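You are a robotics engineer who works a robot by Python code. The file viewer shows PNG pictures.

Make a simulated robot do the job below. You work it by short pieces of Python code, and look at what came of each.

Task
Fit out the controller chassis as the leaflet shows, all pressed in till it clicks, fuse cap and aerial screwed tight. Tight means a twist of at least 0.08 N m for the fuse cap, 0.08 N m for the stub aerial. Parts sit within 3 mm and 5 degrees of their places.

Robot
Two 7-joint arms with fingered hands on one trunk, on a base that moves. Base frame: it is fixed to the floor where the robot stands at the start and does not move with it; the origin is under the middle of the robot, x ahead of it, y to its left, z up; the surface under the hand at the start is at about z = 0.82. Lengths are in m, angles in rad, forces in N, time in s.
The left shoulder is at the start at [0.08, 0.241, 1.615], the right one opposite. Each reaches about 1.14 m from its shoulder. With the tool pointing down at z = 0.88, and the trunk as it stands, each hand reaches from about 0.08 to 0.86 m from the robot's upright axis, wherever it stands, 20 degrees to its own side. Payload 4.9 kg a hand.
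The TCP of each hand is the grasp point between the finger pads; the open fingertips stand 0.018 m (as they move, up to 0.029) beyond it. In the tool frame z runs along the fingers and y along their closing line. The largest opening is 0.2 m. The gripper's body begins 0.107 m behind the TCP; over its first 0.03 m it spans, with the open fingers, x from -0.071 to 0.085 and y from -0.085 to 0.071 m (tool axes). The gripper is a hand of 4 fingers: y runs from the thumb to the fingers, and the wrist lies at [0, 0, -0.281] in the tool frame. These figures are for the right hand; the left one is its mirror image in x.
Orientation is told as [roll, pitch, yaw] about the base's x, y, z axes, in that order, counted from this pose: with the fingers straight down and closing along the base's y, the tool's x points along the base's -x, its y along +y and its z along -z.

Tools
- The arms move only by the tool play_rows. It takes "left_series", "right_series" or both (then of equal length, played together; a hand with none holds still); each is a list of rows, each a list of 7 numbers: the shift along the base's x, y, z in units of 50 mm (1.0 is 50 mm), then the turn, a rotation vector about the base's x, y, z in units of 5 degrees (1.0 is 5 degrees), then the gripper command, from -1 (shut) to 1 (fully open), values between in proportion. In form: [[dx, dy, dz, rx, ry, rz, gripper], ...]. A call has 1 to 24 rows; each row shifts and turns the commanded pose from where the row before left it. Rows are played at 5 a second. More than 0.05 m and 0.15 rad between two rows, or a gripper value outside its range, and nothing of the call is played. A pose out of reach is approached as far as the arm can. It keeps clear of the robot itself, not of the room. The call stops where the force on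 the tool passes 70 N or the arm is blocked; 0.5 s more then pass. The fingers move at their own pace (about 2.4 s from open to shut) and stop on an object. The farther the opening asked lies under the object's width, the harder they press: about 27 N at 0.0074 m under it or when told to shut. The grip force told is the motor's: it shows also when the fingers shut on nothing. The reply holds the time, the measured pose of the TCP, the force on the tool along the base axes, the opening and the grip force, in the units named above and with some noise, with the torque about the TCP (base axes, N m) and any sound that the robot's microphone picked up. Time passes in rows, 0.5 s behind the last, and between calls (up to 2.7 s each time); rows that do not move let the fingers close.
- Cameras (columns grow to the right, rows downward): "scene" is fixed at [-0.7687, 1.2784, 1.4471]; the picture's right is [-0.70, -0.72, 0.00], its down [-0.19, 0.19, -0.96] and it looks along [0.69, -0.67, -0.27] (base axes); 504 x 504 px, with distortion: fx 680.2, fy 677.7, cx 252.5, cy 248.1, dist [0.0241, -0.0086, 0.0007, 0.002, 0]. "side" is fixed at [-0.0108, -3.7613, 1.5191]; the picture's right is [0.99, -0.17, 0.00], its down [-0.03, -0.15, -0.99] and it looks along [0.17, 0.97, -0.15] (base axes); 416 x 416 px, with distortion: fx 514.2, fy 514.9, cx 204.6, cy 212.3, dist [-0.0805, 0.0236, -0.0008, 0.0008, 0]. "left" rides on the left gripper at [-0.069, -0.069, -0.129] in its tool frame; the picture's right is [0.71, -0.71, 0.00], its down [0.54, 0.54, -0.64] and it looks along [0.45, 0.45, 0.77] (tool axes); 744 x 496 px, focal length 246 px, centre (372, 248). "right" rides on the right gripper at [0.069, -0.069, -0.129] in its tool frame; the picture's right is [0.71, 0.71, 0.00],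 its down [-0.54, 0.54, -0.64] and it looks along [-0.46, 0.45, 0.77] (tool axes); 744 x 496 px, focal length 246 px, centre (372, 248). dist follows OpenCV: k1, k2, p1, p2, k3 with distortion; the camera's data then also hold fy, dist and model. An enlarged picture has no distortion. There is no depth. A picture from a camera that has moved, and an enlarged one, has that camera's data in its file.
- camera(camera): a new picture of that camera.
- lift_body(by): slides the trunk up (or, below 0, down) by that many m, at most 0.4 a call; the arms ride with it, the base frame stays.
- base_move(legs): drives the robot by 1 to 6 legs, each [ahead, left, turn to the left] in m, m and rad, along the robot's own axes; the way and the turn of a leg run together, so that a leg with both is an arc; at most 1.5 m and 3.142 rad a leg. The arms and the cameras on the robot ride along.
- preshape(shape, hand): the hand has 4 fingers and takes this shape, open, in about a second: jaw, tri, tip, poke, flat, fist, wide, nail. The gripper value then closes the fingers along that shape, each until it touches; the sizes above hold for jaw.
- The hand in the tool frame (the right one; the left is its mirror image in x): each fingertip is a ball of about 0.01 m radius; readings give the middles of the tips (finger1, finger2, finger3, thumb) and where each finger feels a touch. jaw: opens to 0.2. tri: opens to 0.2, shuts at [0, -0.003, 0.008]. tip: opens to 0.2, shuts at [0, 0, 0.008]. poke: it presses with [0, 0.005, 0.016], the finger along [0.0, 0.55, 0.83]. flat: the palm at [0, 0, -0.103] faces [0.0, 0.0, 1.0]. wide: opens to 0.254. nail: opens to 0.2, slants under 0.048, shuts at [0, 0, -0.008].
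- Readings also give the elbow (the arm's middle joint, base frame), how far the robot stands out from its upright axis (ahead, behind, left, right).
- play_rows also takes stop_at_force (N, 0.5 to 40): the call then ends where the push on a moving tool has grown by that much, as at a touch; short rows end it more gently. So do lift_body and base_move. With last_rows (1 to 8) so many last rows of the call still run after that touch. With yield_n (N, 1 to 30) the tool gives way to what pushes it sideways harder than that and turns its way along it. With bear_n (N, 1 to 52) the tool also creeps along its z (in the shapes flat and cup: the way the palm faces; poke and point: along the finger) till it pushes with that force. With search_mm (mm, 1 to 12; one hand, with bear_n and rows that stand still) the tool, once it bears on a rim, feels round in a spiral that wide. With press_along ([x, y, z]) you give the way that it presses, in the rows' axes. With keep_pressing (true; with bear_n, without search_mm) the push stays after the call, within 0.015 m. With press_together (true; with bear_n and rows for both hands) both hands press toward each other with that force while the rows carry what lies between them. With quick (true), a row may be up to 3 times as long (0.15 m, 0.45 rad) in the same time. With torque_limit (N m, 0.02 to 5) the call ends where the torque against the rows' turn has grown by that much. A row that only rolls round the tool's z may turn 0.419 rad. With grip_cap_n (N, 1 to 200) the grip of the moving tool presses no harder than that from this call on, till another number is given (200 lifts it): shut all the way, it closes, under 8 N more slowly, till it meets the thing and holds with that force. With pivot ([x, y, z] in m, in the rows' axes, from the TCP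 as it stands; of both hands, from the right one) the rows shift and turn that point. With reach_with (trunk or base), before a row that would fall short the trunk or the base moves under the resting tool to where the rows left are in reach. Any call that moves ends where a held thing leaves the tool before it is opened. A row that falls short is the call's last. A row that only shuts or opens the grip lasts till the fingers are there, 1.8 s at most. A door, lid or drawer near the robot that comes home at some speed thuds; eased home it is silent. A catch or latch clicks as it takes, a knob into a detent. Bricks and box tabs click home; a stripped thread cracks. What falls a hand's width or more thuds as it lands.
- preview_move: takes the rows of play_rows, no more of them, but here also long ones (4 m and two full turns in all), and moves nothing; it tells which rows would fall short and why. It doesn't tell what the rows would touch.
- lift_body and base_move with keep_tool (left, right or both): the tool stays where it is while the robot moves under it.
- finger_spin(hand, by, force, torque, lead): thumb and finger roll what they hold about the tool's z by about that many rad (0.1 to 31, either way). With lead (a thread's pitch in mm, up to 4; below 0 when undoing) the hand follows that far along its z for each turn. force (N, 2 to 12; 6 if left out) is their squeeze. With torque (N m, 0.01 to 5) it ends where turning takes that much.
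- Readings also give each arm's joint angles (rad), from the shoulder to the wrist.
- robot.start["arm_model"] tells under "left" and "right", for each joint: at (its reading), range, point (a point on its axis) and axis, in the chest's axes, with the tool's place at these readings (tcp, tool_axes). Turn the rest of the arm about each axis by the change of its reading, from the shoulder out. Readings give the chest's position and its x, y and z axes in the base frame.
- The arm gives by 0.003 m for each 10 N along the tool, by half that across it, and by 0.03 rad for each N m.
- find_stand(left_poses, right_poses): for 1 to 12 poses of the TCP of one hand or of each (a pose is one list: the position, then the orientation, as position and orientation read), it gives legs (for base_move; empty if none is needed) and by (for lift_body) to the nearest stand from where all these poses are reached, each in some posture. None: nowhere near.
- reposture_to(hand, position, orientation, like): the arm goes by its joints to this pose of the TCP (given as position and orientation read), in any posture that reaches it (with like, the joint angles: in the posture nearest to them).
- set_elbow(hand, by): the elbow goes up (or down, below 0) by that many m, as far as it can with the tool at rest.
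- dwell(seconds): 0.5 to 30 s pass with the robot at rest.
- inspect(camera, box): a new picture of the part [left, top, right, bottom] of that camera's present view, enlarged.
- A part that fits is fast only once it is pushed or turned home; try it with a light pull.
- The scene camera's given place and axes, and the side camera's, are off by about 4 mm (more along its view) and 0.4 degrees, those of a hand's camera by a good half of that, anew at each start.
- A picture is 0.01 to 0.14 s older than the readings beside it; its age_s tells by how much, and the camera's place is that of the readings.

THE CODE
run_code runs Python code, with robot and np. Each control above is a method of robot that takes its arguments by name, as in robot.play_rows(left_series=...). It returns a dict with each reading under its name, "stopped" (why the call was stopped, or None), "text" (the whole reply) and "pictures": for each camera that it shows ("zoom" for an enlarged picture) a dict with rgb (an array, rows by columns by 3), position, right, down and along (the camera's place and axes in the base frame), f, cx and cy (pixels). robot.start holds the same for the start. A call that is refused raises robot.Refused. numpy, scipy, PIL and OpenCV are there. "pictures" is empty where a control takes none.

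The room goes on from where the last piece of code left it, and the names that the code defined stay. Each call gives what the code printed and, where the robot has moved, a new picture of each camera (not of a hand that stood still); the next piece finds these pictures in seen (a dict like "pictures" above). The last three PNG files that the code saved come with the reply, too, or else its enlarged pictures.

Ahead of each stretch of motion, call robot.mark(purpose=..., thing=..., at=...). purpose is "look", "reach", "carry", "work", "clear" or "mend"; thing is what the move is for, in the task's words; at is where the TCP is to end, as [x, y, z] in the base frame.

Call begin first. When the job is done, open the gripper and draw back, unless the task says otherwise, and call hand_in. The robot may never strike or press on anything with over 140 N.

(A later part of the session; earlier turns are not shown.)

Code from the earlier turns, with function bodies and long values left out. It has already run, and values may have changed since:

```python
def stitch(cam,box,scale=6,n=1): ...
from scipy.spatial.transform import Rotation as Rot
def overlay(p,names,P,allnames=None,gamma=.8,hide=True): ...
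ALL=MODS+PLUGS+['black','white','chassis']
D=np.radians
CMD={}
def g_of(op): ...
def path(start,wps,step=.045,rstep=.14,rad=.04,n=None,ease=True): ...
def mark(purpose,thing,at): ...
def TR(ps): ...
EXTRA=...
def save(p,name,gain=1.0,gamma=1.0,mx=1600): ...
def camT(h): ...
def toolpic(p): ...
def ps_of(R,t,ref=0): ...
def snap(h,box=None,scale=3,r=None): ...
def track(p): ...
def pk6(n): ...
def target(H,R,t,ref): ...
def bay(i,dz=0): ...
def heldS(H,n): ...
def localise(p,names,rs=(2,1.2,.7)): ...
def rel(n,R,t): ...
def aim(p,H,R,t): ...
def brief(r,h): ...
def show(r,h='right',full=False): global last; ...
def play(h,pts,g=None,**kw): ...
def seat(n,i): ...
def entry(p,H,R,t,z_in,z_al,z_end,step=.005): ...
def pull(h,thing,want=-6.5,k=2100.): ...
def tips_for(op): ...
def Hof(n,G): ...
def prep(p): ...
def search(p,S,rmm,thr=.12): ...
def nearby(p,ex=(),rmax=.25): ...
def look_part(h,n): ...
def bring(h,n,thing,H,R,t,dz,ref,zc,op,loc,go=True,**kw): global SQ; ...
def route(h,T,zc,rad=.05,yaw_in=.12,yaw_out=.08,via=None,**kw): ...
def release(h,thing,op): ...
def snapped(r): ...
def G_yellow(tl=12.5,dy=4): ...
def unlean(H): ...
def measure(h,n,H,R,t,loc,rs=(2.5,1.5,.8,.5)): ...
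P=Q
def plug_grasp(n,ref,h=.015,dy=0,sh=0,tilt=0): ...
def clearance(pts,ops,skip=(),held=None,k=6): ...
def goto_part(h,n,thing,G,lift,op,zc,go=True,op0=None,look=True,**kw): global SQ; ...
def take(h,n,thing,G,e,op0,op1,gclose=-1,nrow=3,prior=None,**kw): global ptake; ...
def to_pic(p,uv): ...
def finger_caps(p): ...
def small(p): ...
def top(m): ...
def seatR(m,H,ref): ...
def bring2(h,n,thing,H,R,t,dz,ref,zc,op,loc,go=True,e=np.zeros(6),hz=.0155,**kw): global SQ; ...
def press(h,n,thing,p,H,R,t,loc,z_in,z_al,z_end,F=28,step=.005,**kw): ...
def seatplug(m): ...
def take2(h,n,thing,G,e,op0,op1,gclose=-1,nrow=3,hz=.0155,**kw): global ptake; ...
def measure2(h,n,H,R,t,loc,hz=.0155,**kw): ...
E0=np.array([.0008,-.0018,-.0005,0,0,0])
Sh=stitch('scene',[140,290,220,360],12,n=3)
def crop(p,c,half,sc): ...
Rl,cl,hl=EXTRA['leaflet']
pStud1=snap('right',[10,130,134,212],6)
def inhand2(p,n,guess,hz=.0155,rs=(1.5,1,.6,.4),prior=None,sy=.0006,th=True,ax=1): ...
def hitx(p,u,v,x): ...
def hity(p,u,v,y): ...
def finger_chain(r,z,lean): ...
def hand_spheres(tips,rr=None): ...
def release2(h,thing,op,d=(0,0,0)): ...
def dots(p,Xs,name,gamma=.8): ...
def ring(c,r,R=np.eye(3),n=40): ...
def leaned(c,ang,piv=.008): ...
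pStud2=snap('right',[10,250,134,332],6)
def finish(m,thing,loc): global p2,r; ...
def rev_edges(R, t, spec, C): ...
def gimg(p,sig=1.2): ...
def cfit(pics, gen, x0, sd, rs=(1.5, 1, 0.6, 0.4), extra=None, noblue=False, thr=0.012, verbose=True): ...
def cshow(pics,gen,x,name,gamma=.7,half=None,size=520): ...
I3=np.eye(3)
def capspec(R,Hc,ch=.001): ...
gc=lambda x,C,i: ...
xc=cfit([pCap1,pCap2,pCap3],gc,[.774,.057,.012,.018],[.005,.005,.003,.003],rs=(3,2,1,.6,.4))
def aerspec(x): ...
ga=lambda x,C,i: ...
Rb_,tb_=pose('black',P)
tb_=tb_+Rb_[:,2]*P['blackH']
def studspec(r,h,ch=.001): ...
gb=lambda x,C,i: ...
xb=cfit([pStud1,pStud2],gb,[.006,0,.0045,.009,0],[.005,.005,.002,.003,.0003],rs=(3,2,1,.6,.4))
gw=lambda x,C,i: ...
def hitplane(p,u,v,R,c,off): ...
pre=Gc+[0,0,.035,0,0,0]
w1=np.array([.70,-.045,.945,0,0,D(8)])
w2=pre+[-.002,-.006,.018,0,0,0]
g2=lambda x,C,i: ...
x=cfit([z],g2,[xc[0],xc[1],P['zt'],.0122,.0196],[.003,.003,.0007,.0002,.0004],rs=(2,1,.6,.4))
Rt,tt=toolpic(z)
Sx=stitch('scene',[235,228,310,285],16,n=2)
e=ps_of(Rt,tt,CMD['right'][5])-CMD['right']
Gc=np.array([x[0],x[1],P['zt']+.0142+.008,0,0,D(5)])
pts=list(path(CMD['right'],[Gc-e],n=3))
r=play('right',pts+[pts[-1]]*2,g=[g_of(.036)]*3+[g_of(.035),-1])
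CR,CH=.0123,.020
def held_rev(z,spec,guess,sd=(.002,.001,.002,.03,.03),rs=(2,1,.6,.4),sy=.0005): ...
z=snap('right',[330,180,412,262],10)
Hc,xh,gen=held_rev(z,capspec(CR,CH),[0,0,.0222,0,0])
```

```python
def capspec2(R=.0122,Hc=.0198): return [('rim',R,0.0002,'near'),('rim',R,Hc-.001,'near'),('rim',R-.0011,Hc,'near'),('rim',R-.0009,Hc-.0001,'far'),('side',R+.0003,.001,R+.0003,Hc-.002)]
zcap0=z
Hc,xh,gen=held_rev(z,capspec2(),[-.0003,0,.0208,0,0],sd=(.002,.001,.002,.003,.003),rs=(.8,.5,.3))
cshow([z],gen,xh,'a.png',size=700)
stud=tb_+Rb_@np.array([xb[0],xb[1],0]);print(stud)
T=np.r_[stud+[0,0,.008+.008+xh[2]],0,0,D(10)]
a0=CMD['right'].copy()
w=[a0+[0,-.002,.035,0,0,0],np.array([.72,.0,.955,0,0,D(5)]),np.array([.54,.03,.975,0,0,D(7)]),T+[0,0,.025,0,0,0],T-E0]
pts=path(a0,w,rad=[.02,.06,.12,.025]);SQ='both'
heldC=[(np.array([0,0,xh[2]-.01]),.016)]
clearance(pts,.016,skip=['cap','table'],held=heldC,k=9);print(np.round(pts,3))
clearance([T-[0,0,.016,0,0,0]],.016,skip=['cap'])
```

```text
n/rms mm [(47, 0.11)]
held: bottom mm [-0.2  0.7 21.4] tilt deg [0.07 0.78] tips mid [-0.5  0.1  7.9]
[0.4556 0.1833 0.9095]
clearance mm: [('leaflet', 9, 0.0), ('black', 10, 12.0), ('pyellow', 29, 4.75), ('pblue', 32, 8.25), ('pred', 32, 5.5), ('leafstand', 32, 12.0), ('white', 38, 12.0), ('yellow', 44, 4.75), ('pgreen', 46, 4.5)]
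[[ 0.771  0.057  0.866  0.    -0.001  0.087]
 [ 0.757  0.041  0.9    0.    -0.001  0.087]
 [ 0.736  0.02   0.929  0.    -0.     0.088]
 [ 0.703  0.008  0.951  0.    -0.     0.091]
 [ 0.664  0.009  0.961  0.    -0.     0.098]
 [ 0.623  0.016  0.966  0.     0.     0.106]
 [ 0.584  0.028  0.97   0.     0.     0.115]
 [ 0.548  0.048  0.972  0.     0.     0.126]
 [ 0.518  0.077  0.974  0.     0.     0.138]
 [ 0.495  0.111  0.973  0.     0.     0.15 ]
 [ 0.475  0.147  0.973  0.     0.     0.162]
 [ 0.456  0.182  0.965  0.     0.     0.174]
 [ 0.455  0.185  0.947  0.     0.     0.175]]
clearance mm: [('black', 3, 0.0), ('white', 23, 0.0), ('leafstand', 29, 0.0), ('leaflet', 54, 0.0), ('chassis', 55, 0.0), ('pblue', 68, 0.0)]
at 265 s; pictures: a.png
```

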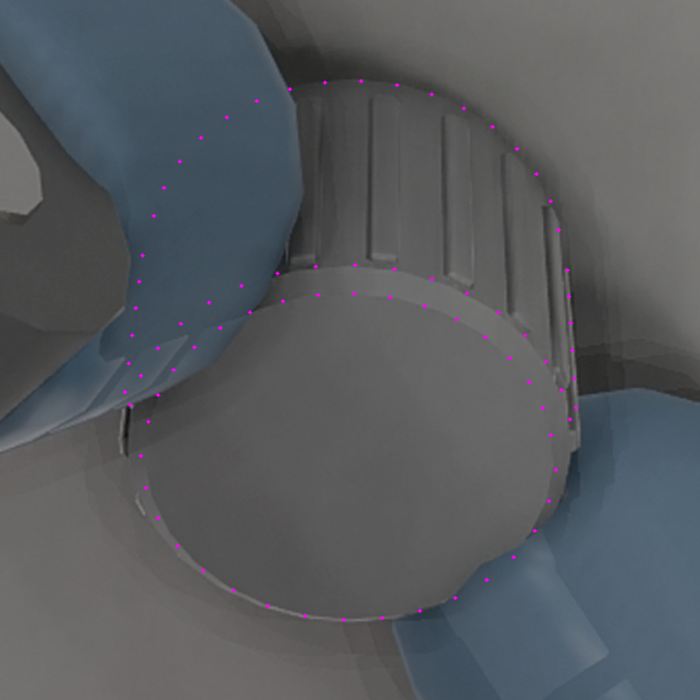

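```python
T=np.r_[stud+[0,0,.026+xh[2]],0,0,D(10)]
w=[a0+[0,-.002,.035,0,0,0],np.array([.72,.0,.955,0,0,D(5)]),np.array([.54,.03,.975,0,0,D(7)]),T+[0,0,.018,0,0,0]-E0,T-E0]
pts=path(a0,w,rad=[.02,.06,.12,.018]);SQ='both'
clearance(pts,.016,skip=['cap','table'],held=heldC,k=5)
mark('carry','fuse cap',stud+[0,0,.028])
r=play('right',pts)
p=snap('right',[150,0,600,340],4)
localise(p,['chassis','black','white','blue']);track(p)
z=snap('right',[330,150,412,262],10);z['d']=p['d'];z['T']=p['T']
Hc,xh,gen=held_rev(z,capspec2(),xh,sd=(.002,.001,.002,.01,.01),rs=(.8,.5,.3))
save(overlay(p,['black','white'],P,ALL,gamma=.6),'a.png',mx=1200)
def gen2(x,C,i):
    a,b=gen(xh,C,i);c,d=gb(xb,C,i);return np.r_[a,c],np.r_[b,d]
cshow([z],gen2,xh,'b.png',size=900,gamma=.55)
```

```text
clearance mm: [('leaflet', 9, 0.0), ('black', 20, 11.0), ('pyellow', 30, 4.25), ('pred', 32, 4.75), ('pblue', 33, 7.5)]
t 268.2 | pos [0.4541 0.1858 0.9583] ori [0.   0.11 9.91] F [-0.3, -0.9, 0.8] meanF None T [0.02, -0.01, 0.0] open 0.0191 grip 26.7
    > right_touch: [-, [0.0011, 0.0121, 0.0077], -, [0.0011, -0.0112, 0.0079]]
    err mm [-0.7  0.7  0.9] j [-1.339, -0.101, 0.293, 1.948, 0.031, -1.848, -0.469] side [0.1149, 0.0001, 0.0061] [-0.1143, 0.0002, 0.0051]
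0 right [-0.4  0.2 -0.2 -0.1  0.7  1.4] chassis:166/0.2 black:63/1.3 white:167/0.8 blue:58/1.3
tracking error by picture mm [ 0.6 -0.2  1. ] deg [ 0.09  0.12 -0.02]
n/rms mm [(47, 0.09)]
held: bottom mm [-0.1  0.1 20.6] tilt deg [0.49 0.78] tips mid [-0.5  0.1  7.9]
at 268 s; pictures: scene, right, side, a.png, b.png
```

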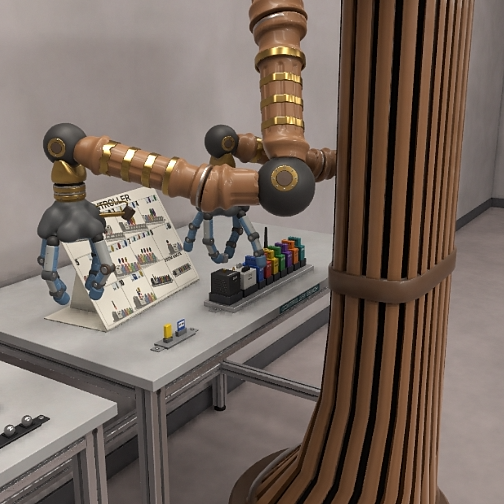

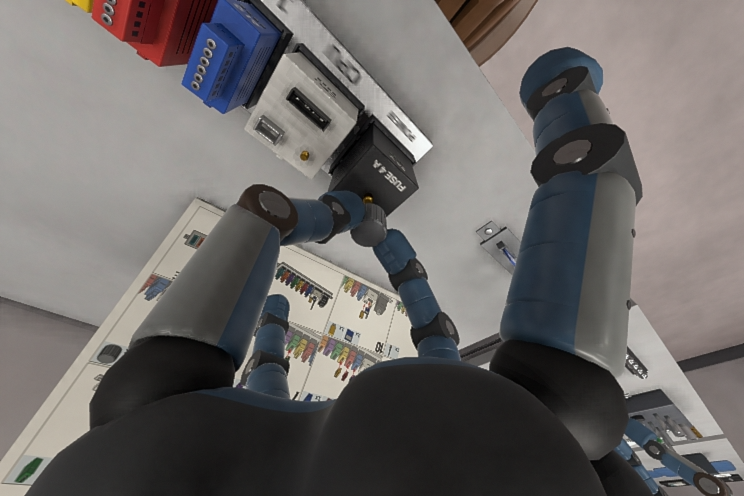

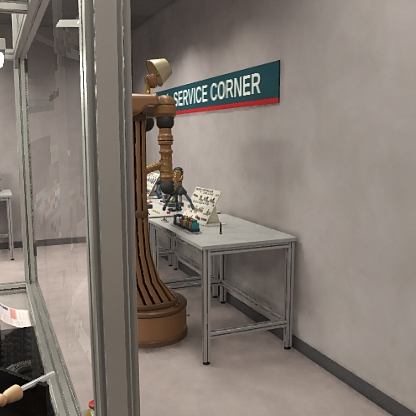

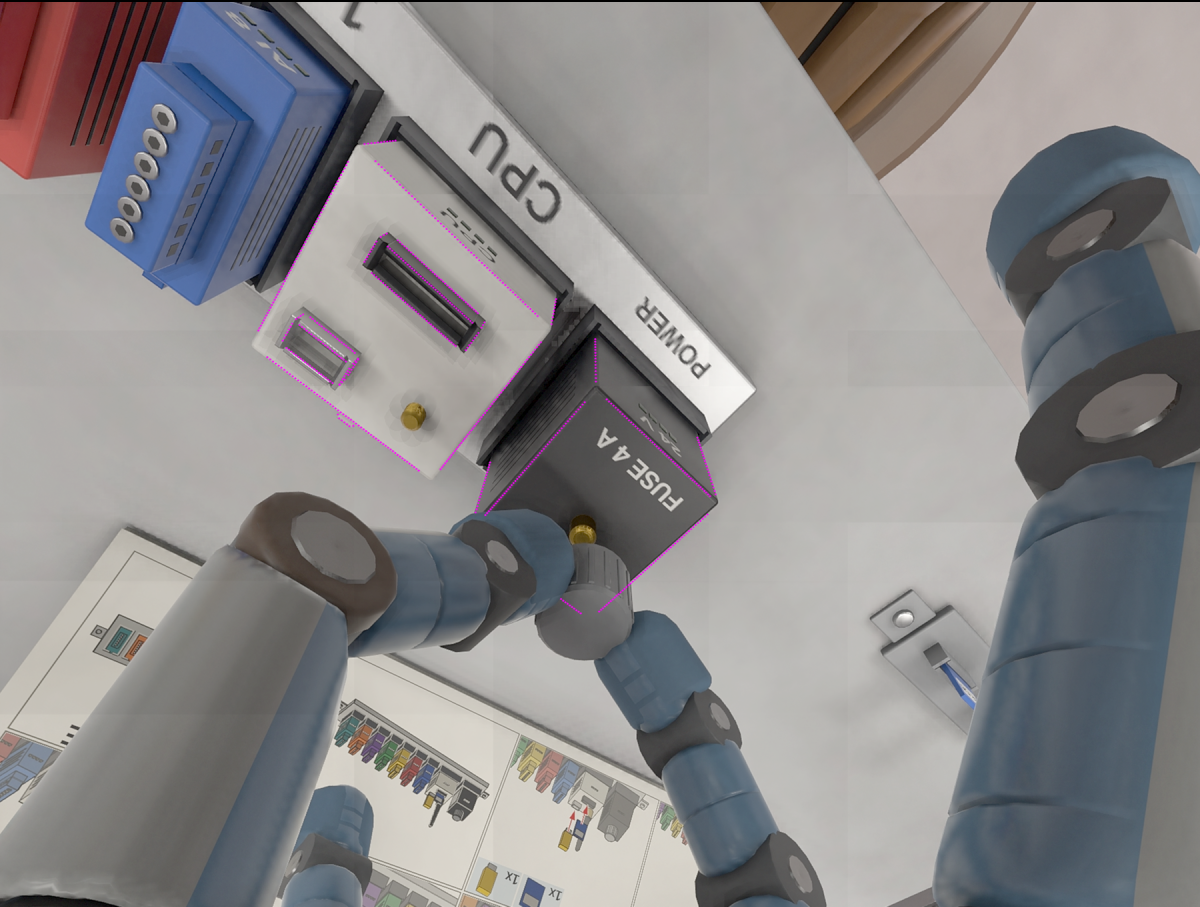

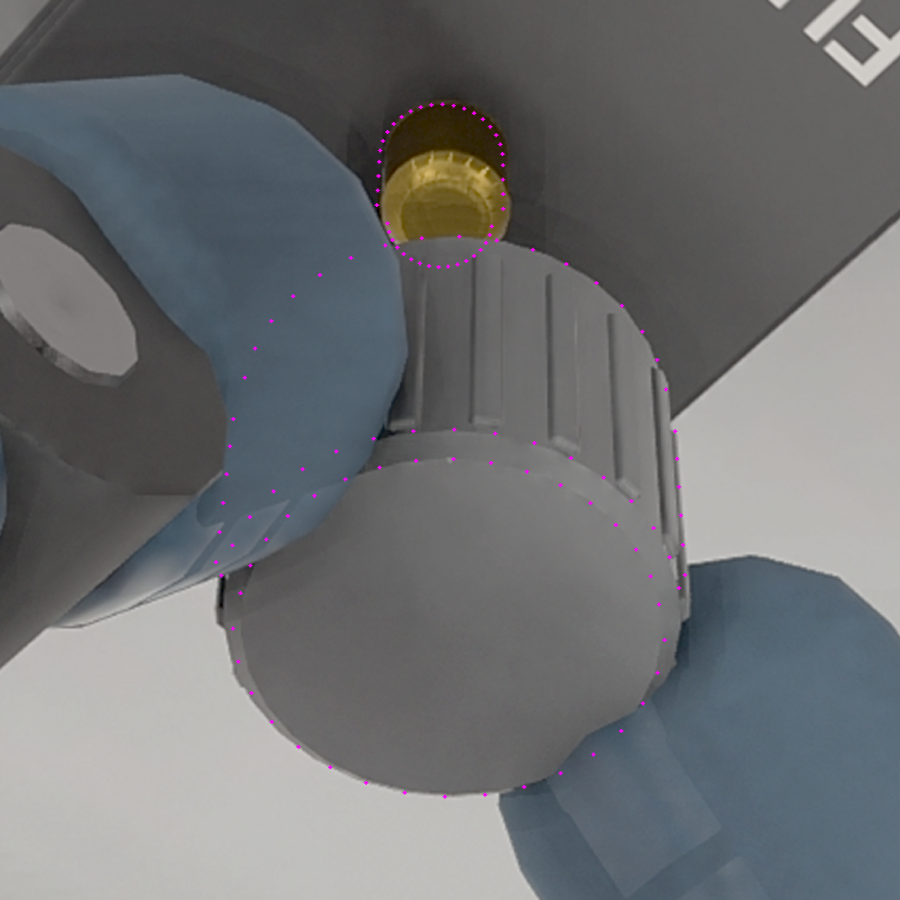

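```python
pW1=snap('right',[235,45,365,185],8);pW1['d']=p['d'];pW1['T']=p['T']
gb2=lambda x,C,i: rev_edges(Rb_,tb_+Rb_@np.array([x[0],x[1],x[4]]),studspec(x[2],x[3]) if i else [('rim',x[2],0,'near'),('side',x[2],0,x[2],x[3]-.001,6)],C)
xb2=cfit([z,pStud1,pStud2],gb2,xb,[.002,.002,.0002,.0005,.0003],rs=(.8,.5,.3));print(xb2.round(4))
xb3=cfit([z],gb2,xb2,[.002,.002,.0001,.0001,.0002],rs=(.6,.4));print(xb3.round(4))
stud=tb_+Rb_@np.array([xb3[0],xb3[1],0]);print(stud)
Rt,tt=toolpic(z);print('cap bottom - stud',(tt+Rt@Hc[1]-stud).round(4))
e=ps_of(Rt,tt,CMD['right'][5])-CMD['right'];e[3:5]*=.5;e[5]=0;print(e.round(4))
def over(stud,Hb,zz,yaw):
    ps=np.array([0,0,0,0,0,yaw]);ps[:3]=stud+[0,0,zz]-TR(ps)[0]@Hb;return ps
Hb=np.array([-.0002,.0002,.0208])
pts=[over(stud,Hb,zz,D(10))-e for zz in(.019,.0135,.0105)]
mark('carry','fuse cap',stud+[0,0,.024])
r=play('right',pts)
p=snap('right',[150,0,600,340],4)
localise(p,['chassis','black','white','blue']);track(p)
Rt,tt=toolpic(p);print('cap bottom - stud',(tt+Rt@Hb-stud).round(4))
```

```text
n/rms mm [(29, 0.11), (42, 0.08), (42, 0.11)]
[ 0.004  -0.0004  0.004   0.0079  0.0001]
n/rms mm [(29, 0.11)]
[ 0.0039 -0.0004  0.004   0.0079  0.0001]
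[0.4553 0.1834 0.9095]
cap bottom - stud [0.0001 0.0016 0.0283]
[ 0.0006 -0.0002  0.001   0.0007  0.001   0.    ]
t 269.3 | pos [0.4549 0.183  0.9416] ori [0.11 0.11 9.91] F [0.3, 0.2, 0.9] meanF None T [0.03, 0.0, -0.05] open 0.0191 grip 26.7
    > right_touch: [-, [0.0011, 0.0117, 0.0078], -, [-0.0008, -0.0112, 0.0082]]
    err mm [ 0.4 -0.4  1.8] j [-1.335, -0.115, 0.288, 1.918, 0.037, -1.803, -0.468] side [0.1149, 0.0001, 0.0061] [-0.1143, 0.0002, 0.0051]
0 right [ 0.6 -0.1  0.1 -0.1  1.7  0.4] chassis:156/0.2 black:56/1.2 white:174/0.9 blue:63/1.4
tracking error by picture mm [ 0.9 -1.4  0.6] deg [ 0.24  0.23 -0.03]
cap bottom - stud [ 0.0002 -0.0011  0.0101]
at 269 s; pictures: scene, right, side, 1445_zoom.png, 1446_zoom.png, 1447_zoom.png
```

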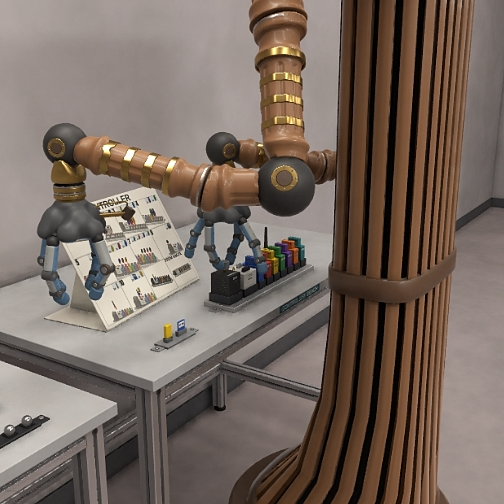

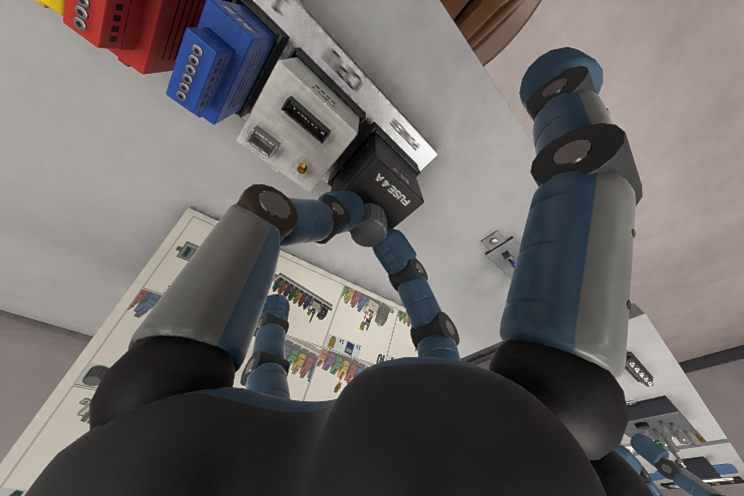

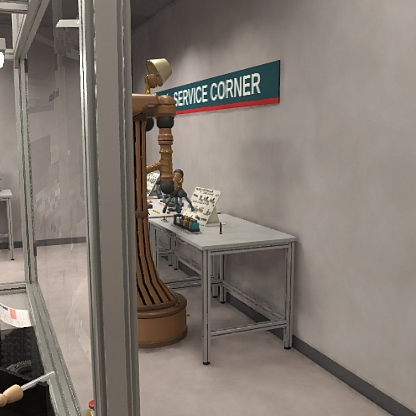

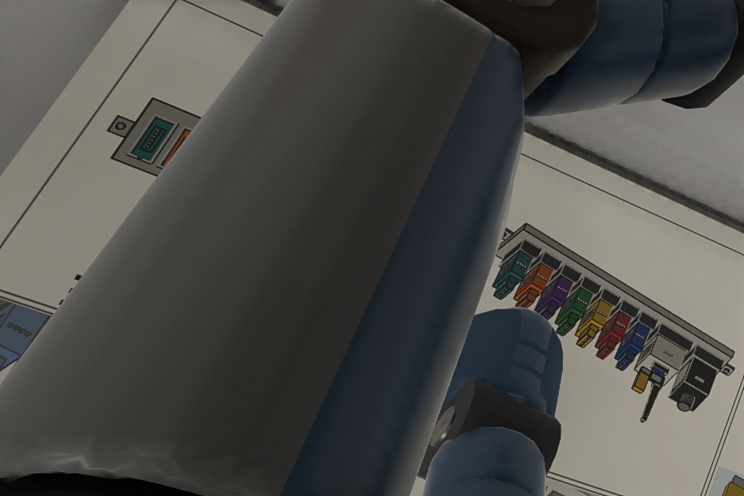

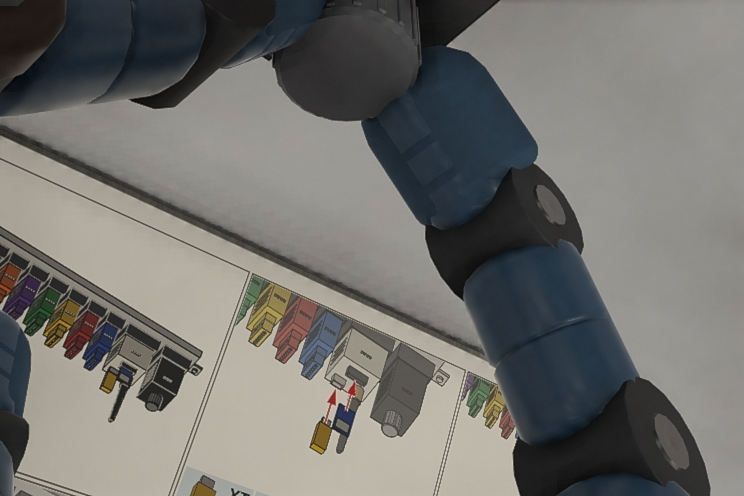

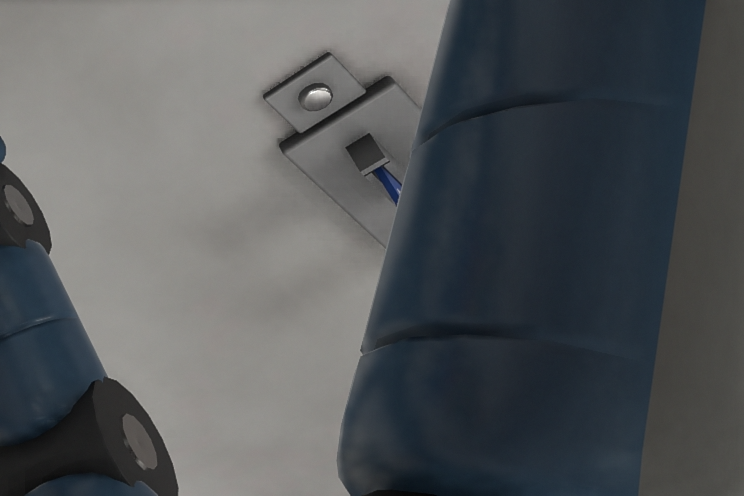

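```python
c=CMD['right'].copy()+[-.0002,.001,0,-.001,-.001,0]
pts=[c+[0,0,-d,0,0,0] for d in(.001,.003,.005,.007,.009,.011)]
mark('carry','fuse cap',stud+[0,0,.024])
r=play('right',pts,stop_at_force=3);print(r['stopped'])
def cap_state(name='a.png'):
    global p,z,xh2
    p=snap('right',[150,0,600,340],4)
    localise(p,['chassis','black','white','blue']);track(p)
    z=snap('right',[330,150,430,262],8);z['d']=p['d'];z['T']=p['T']
    Hn,xh2,g_=held_rev(z,capspec2(),xh,sd=(.002,.001,.002,.02,.02),rs=(1.2,.8,.5,.3),sy=.001)
    Rt,tt=toolpic(z);print('cap bottom - stud',(tt+Rt@Hn[1]-stud).round(4),'axis',(Rt@Hn[0][:,2]).round(3))
    cshow([z],g_,xh2,name,size=700,gamma=.55)
cap_state()
Sx=stitch('scene',[205,240,255,290],18,n=2);save(Sx,'b.png',gamma=.6)
```

```text
t 271.0 | pos [0.4538 0.1835 0.9332] ori [0.11 0.11 9.91] F [-0.6, -1.1, -0.6] meanF None T [0.02, 0.0, -0.01] open 0.0191 grip 27.0
    > right_touch: [-, [0.0004, 0.0119, 0.008], -, [-0.0002, -0.0106, 0.0077]]
    > stopped in row 6 (right hand): the force on the tool changed by as much as was asked; the commanded pose now lies on the row's line, as far along as the tool got
    err mm [-0.5 -0.9  0. ] j [-1.333, -0.115, 0.283, 1.901, 0.035, -1.787, -0.466] side [0.1149, 0.0001, 0.0061] [-0.1143, 0.0002, 0.0051]
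stopped in row 6 (right hand): the force on the tool changed by as much as was asked; the commanded pose now lies on the row's line, as far along as the tool got
0 right [-0.3  0.1 -1.1 -0.5  0.8  1.9] chassis:154/0.2 black:58/1.3 white:177/1.0 blue:59/1.2
tracking error by picture mm [ 0.3 -1.2  0.1] deg [ 0.21  0.27 -0.03]
n/rms mm [(41, 0.15)]
held: bottom mm [-0.5 -0.3 20. ] tilt deg [ 1.22 -1.26] tips mid [-0.9 -0.3  7.3]
cap bottom - stud [-0.0002 -0.0004  0.0038] axis [-0.022  0.016  1.   ]
at 271 s; pictures: scene, right, side, a.png, b.png
```

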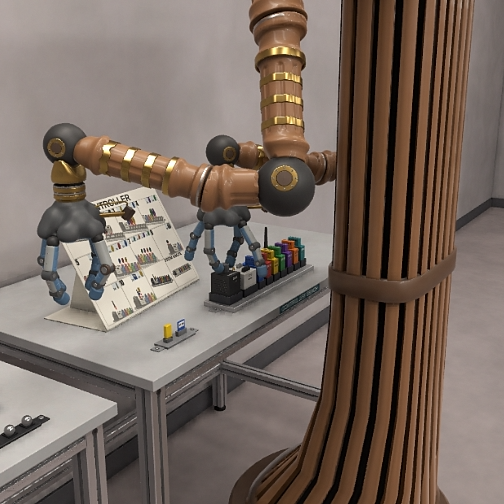

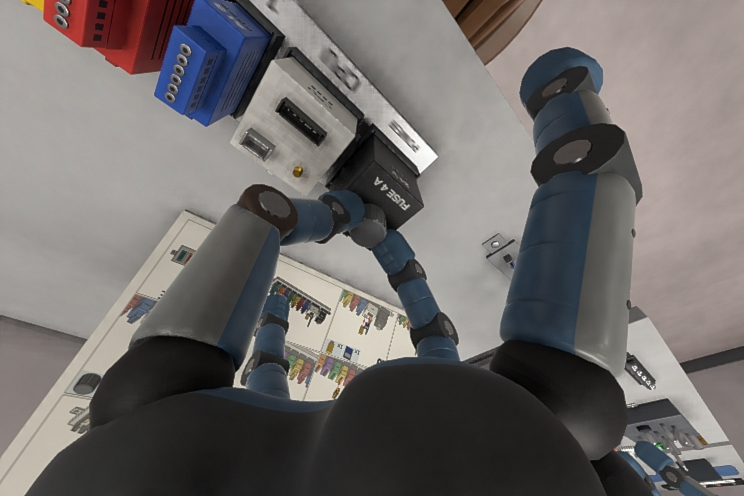

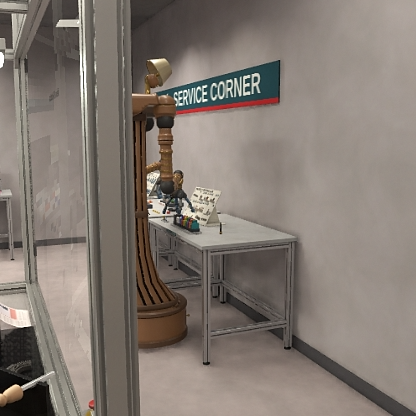

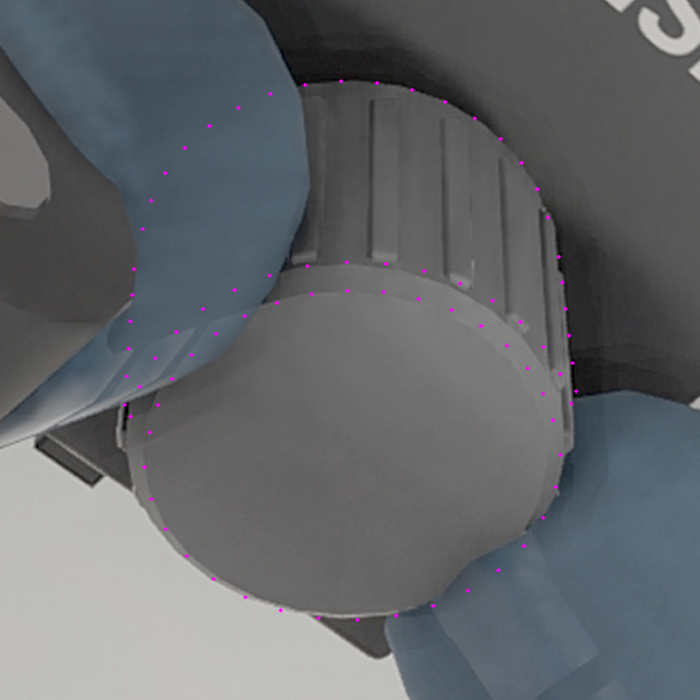

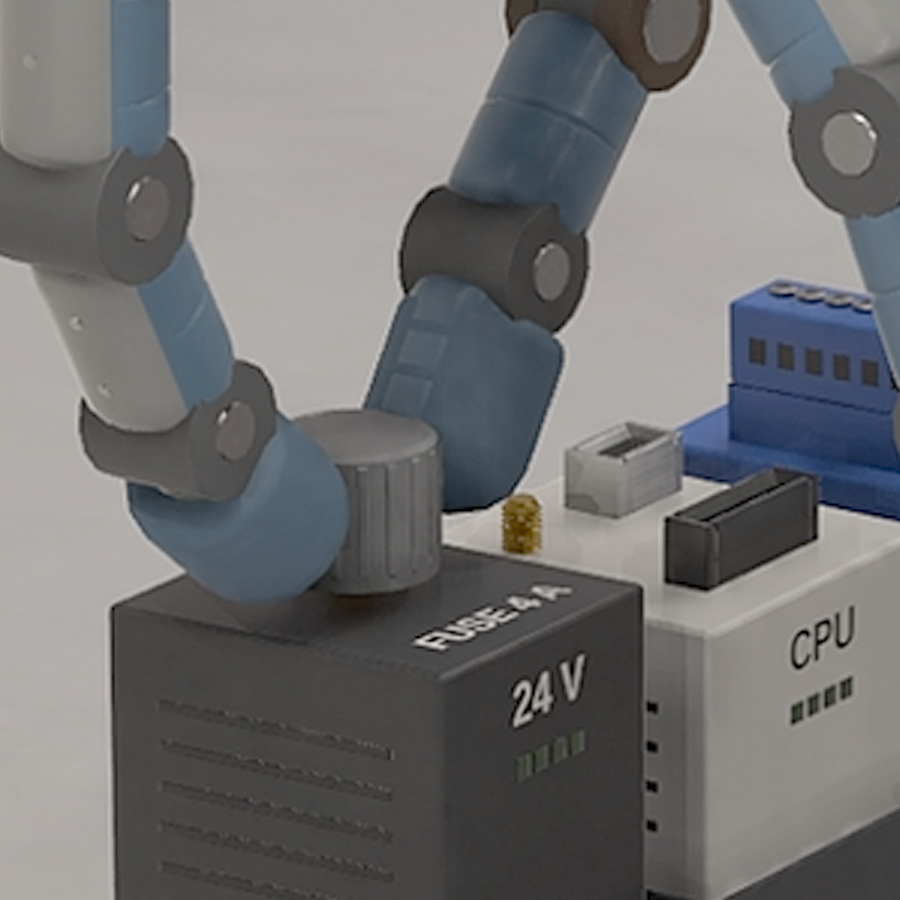

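```python
mark('work','fuse cap',stud+[0,0,.021])
r=robot.finger_spin(hand='right',by=12.5,force=10,torque=.13,lead=1.0)
print('\n'.join(l for l in r['text'].split('\n') if not l.startswith('left') and not l.startswith('chest')))
print([k for k in r.keys()])
```

```text
time_s: 311.6
right_position: [0.4527, 0.1842, 0.9311]
right_orientation: [0.005, 0.003, -2.908]
right_contact_force: [1.0, -0.4, 0.5]
right_mean force: [0.04, 0.07, -0.28]
right_torque: [0.02, -0.01, 0.0]
right_opening: 0.0294
right_finger_force: 0.1
right_shape: tip
right_fingertips: [[0.1461, 0.0004, -0.0136], [-0.0006, 0.0221, 0.0083], [-0.1445, 0.0002, -0.0111], [-0.0001, -0.0241, 0.0081]]
right_joint angles: [-0.51, -0.122, -0.466, 1.895, -0.059, -1.785, 2.512]
right_elbow: [0.2936, -0.1987, 1.1639]
trunk travel left (down, up): [-0.632, 0.208]
robot x, y, heading: [0.1918, 0.0181, 0.221]
stands out: [0.451, 0.3, 0.658, 0.344]
fingers rolled: 12.497
strokes: 5
['stopped', 'text', 'time_s', 'left_position', 'left_orientation', 'left_contact_force', 'left_mean force', 'left_torque', 'left_opening', 'left_finger_force', 'left_shape', 'left_fingertips', 'left_joint angles', 'left_elbow', 'right_position', 'right_orientation', 'right_contact_force', 'right_mean force', 'right_torque', 'right_opening', 'right_finger_force', 'right_shape', 'right_fingertips', 'right_joint angles', 'right_elbow', 'trunk travel left (down, up)', 'robot x, y, heading', 'stands out', 'chest position', 'chest axes', 'fingers rolled', 'strokes', 'pictures']
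at 312 s; pictures: scene, right, side
```

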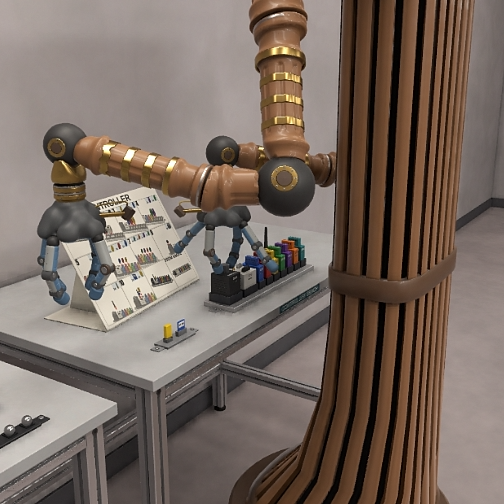

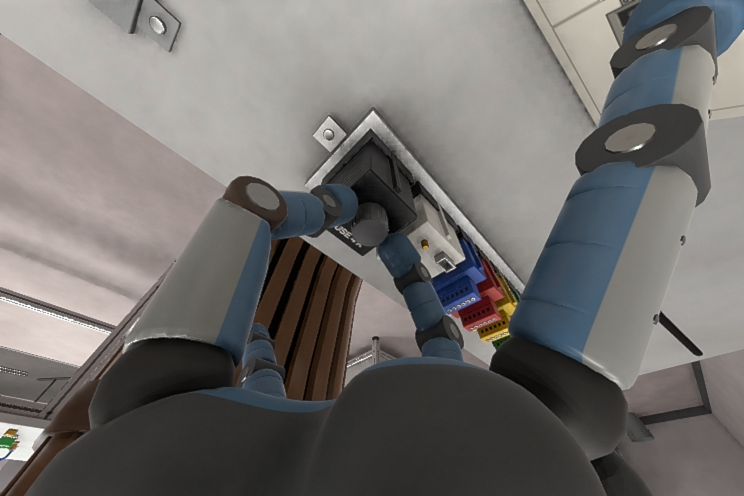

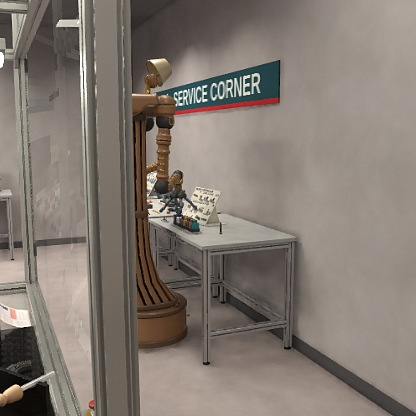

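```python
print(r['stopped']);print(r['text'][:300])
last=r
CMD['right']=np.r_[r['right_position'],r['right_orientation']];print(CMD['right'])
Sx=stitch('scene',[205,228,310,300],14,n=2);save(Sx,'b.png',gamma=.6)
p=snap('right',[280,80,560,370],5)
localise(p,['chassis','black','white'])
save(overlay(p,['black','white','blue','pblue','red','pred','pyellow'],P,ALL,gamma=.55),'a.png',mx=1400)
```

```text
None
time_s: 311.6
left_position: [0.3805, 0.64, 1.0]
left_orientation: [-0.001, 0.003, -1.199]
left_contact_force: [-0.5, -0.6, 0.9]
left_mean force: [-0.1, 0.11, 0.0]
left_torque: [0.0, -0.01, -0.02]
left_opening: 0.0606
left_finger_force: 0.1
left_shape: jaw
left_fingertips: [[-0.0401, -0.0004, 0.0082
[ 0.4527  0.1842  0.9311  0.005   0.003  -2.908 ]
0 right [ 1.5 -2.1  0.6  0.6 -1.   3.4] chassis:262/1.2 black:105/1.2 white:115/0.9
at 312 s; pictures: b.png, a.png
```

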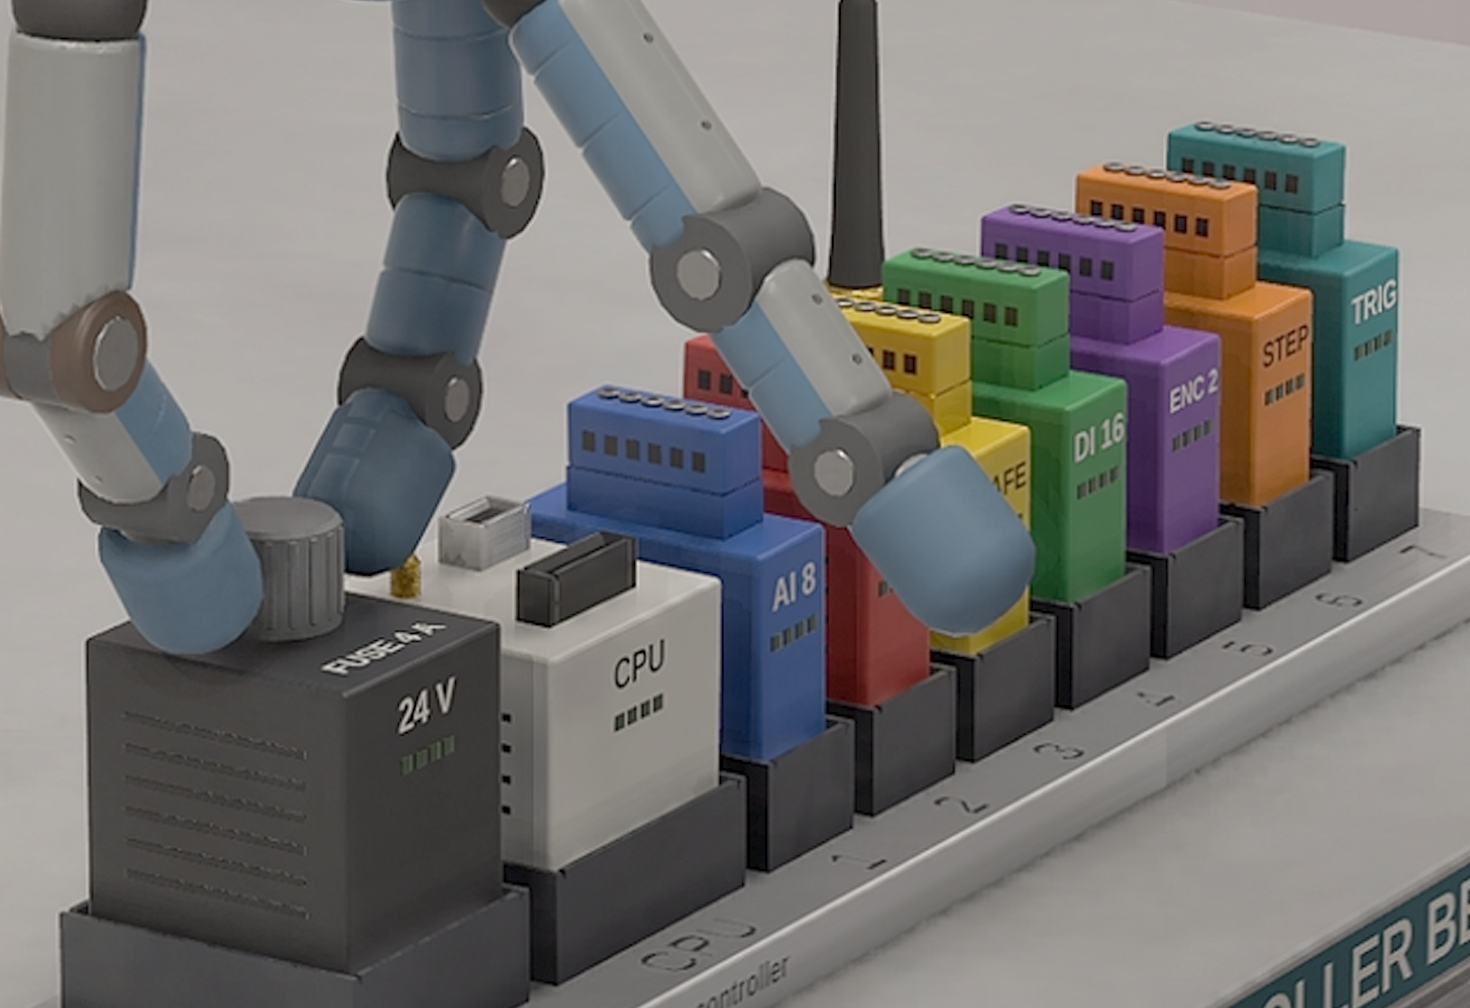

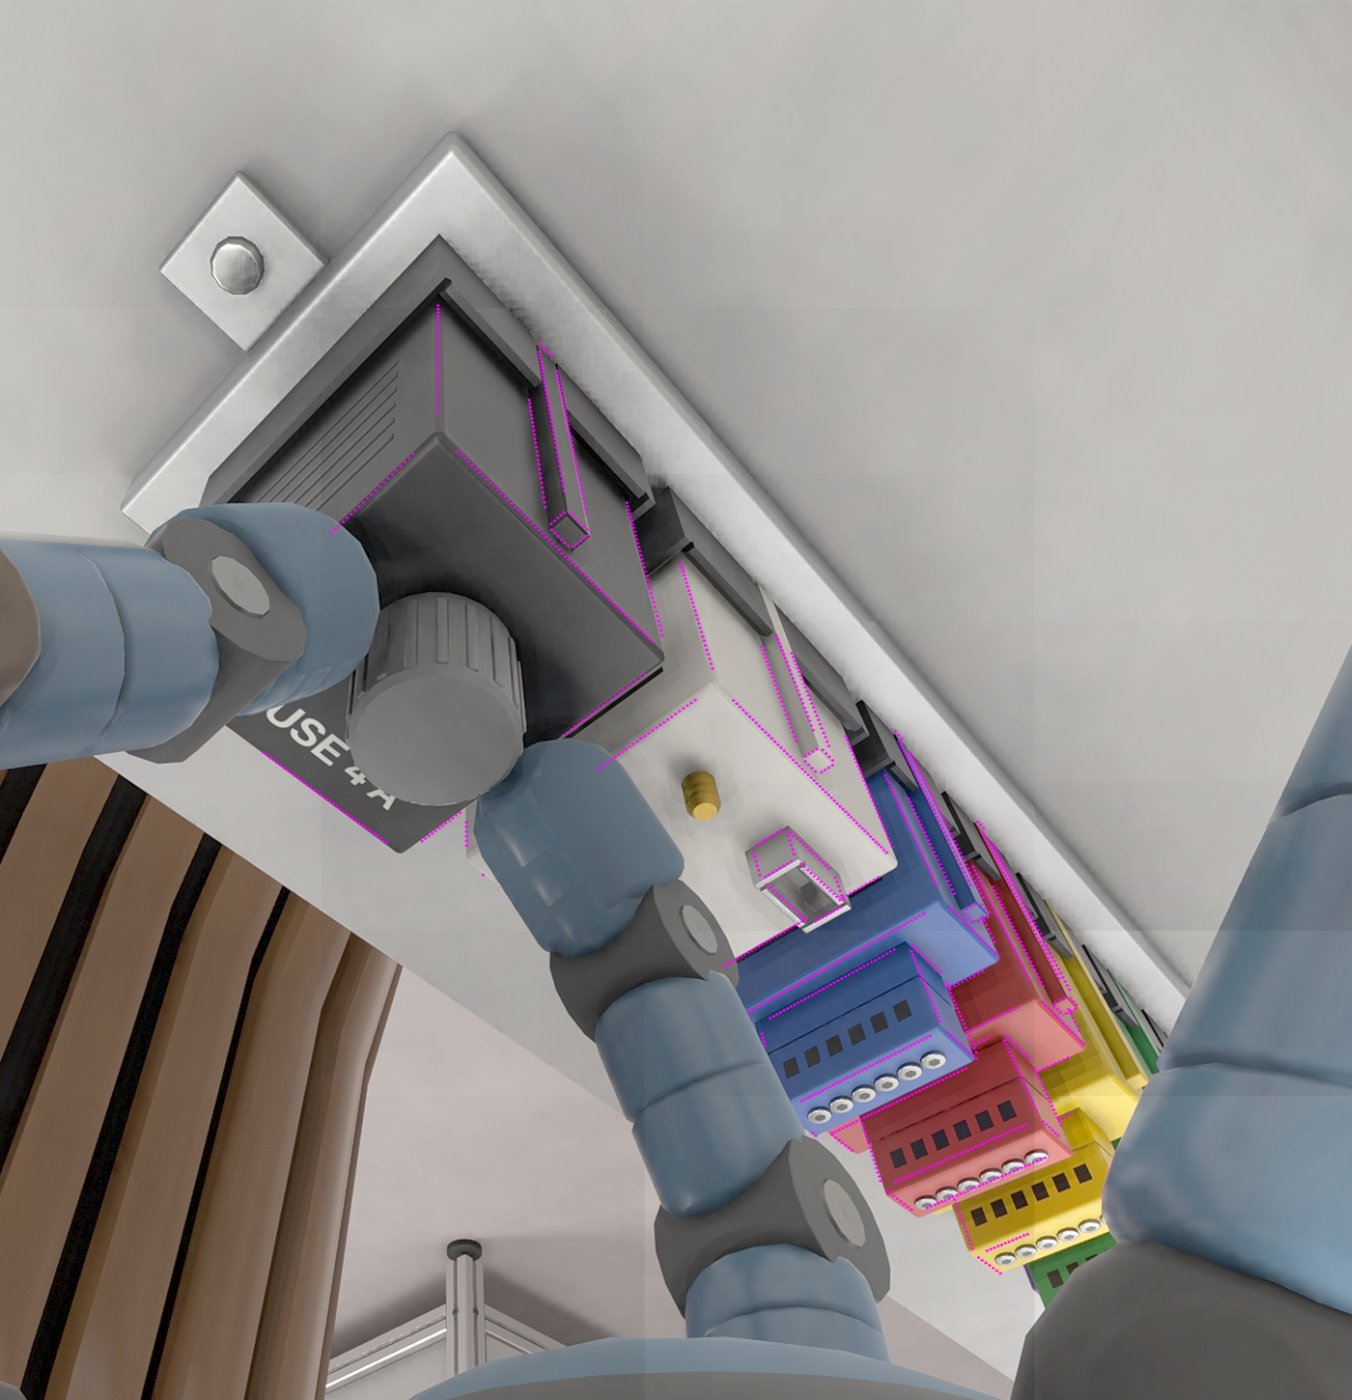

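```python
z=snap('right',[330,170,412,262],10);z['d']=p['d'];z['T']=p['T']
g3=lambda x,C,i: rev_edges(Rot.from_rotvec([x[3],x[4],0]).as_matrix(),np.array(x[:3]),capspec2(),C)
x=cfit([z],g3,np.r_[stud+[0,0,.002],0,0],[.0005,.0005,.003,.005,.005],rs=(1.5,1,.6,.4),noblue=True);print((x[:3]-stud).round(4),x[3:])
cshow([z],g3,x,'a.png',size=600,gamma=.55)
Rt,tt=toolpic(z);print('tool - stud',(tt-stud).round(4))
Ssd=stitch('side',[165,200,190,222],36,n=3);save(Ssd,'b.png',gamma=.6)
Sc1=stitch('scene',[215,258,240,280],36,n=3);Sc1['cam']='scene';Sc1['R0']=Sh['R0']
dots(Sc1,ring(stud,.0122)+ring(stud+[0,0,.02],.0112),'c.png',gamma=.5)
```

```text
n/rms mm [(68, 0.15)]
[-0.0004 -0.0001  0.0009] [ 0.0069 -0.0025]
tool - stud [-0.0013  0.      0.0217]
at 312 s; pictures: a.png, b.png, c.png
```

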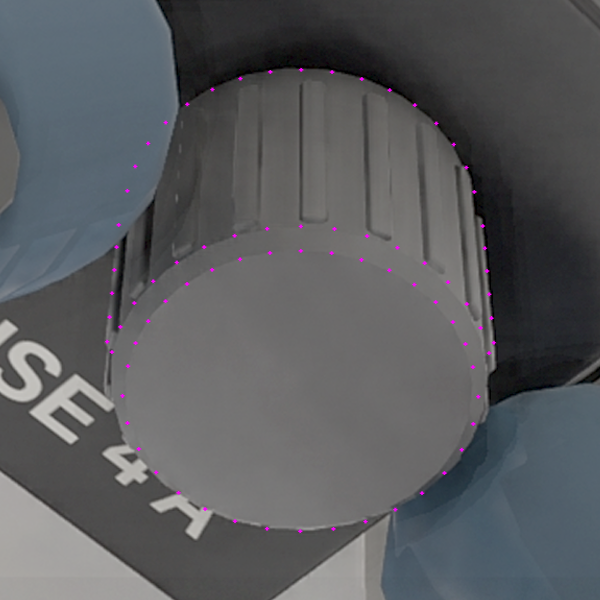

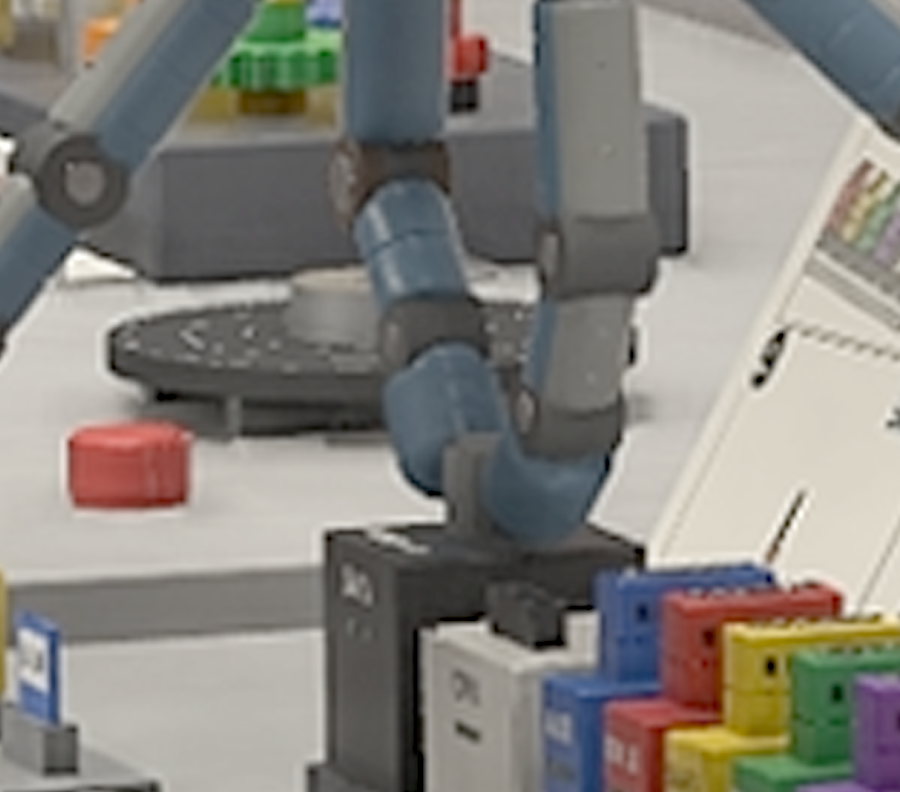

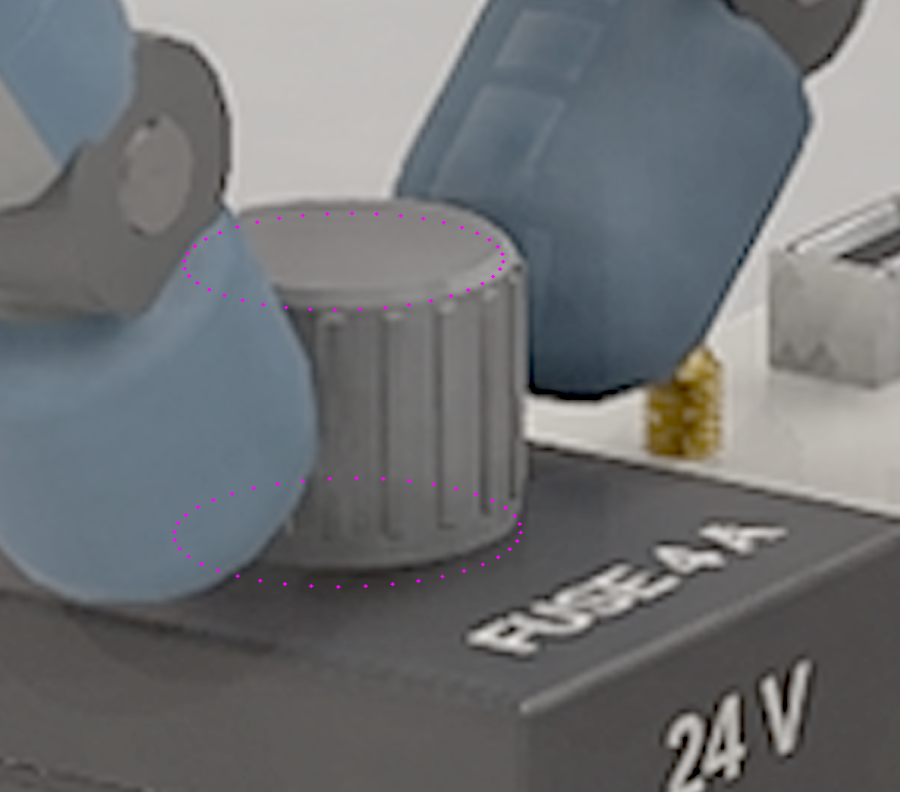

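```python
c0=CMD['right'].copy();c0[3:5]=0;CMD['right']=c0.copy()
ys=np.linspace(c0[5],D(135),40);SQ=False
clearance([np.r_[stud[:2],c0[2],0,0,y] for y in ys],.033,skip=['cap'])
SQ=True;clearance([np.r_[stud[:2],c0[2],0,0,y] for y in ys],.02,skip=['cap'])
def turn_rows(total,g,vmax=.41,n0=(.14,.28)):
    s=np.sign(total);a=abs(total);n0=list(n0);mid=a-2*sum(n0);k=int(np.ceil(mid/vmax))
    st=n0+[mid/k]*k+n0[::-1]
    return [[0,0,0,0,0,s*np.degrees(v)/5,g] for v in st]
rows=turn_rows(D(135)-c0[5],g_of(.033));rows[0][0]=.0012/.05
print(len(rows));print(robot.preview_move(right_series=rows)['text'][:400])
```

```text
clearance mm: [('black', 3, 2.25), ('pred', 16, 11.5), ('pblue', 17, 33.75), ('white', 18, 0.0), ('leafstand', 27, 0.75), ('red', 30, 11.5)]
clearance mm: [('pblue', -4, 11.5), ('black', 3, 0.0), ('blue', 10, 11.5), ('white', 19, 36.0), ('pred', 31, 11.5), ('red', 35, 11.5)]
15
every row is in reach
right fingertips at the last pose, as now bent (base frame): [[0.558, 0.081, 0.945], [0.438, 0.168, 0.923], [0.353, 0.286, 0.942], [0.472, 0.201, 0.923]]
at 312 s; pictures: scene, side
```

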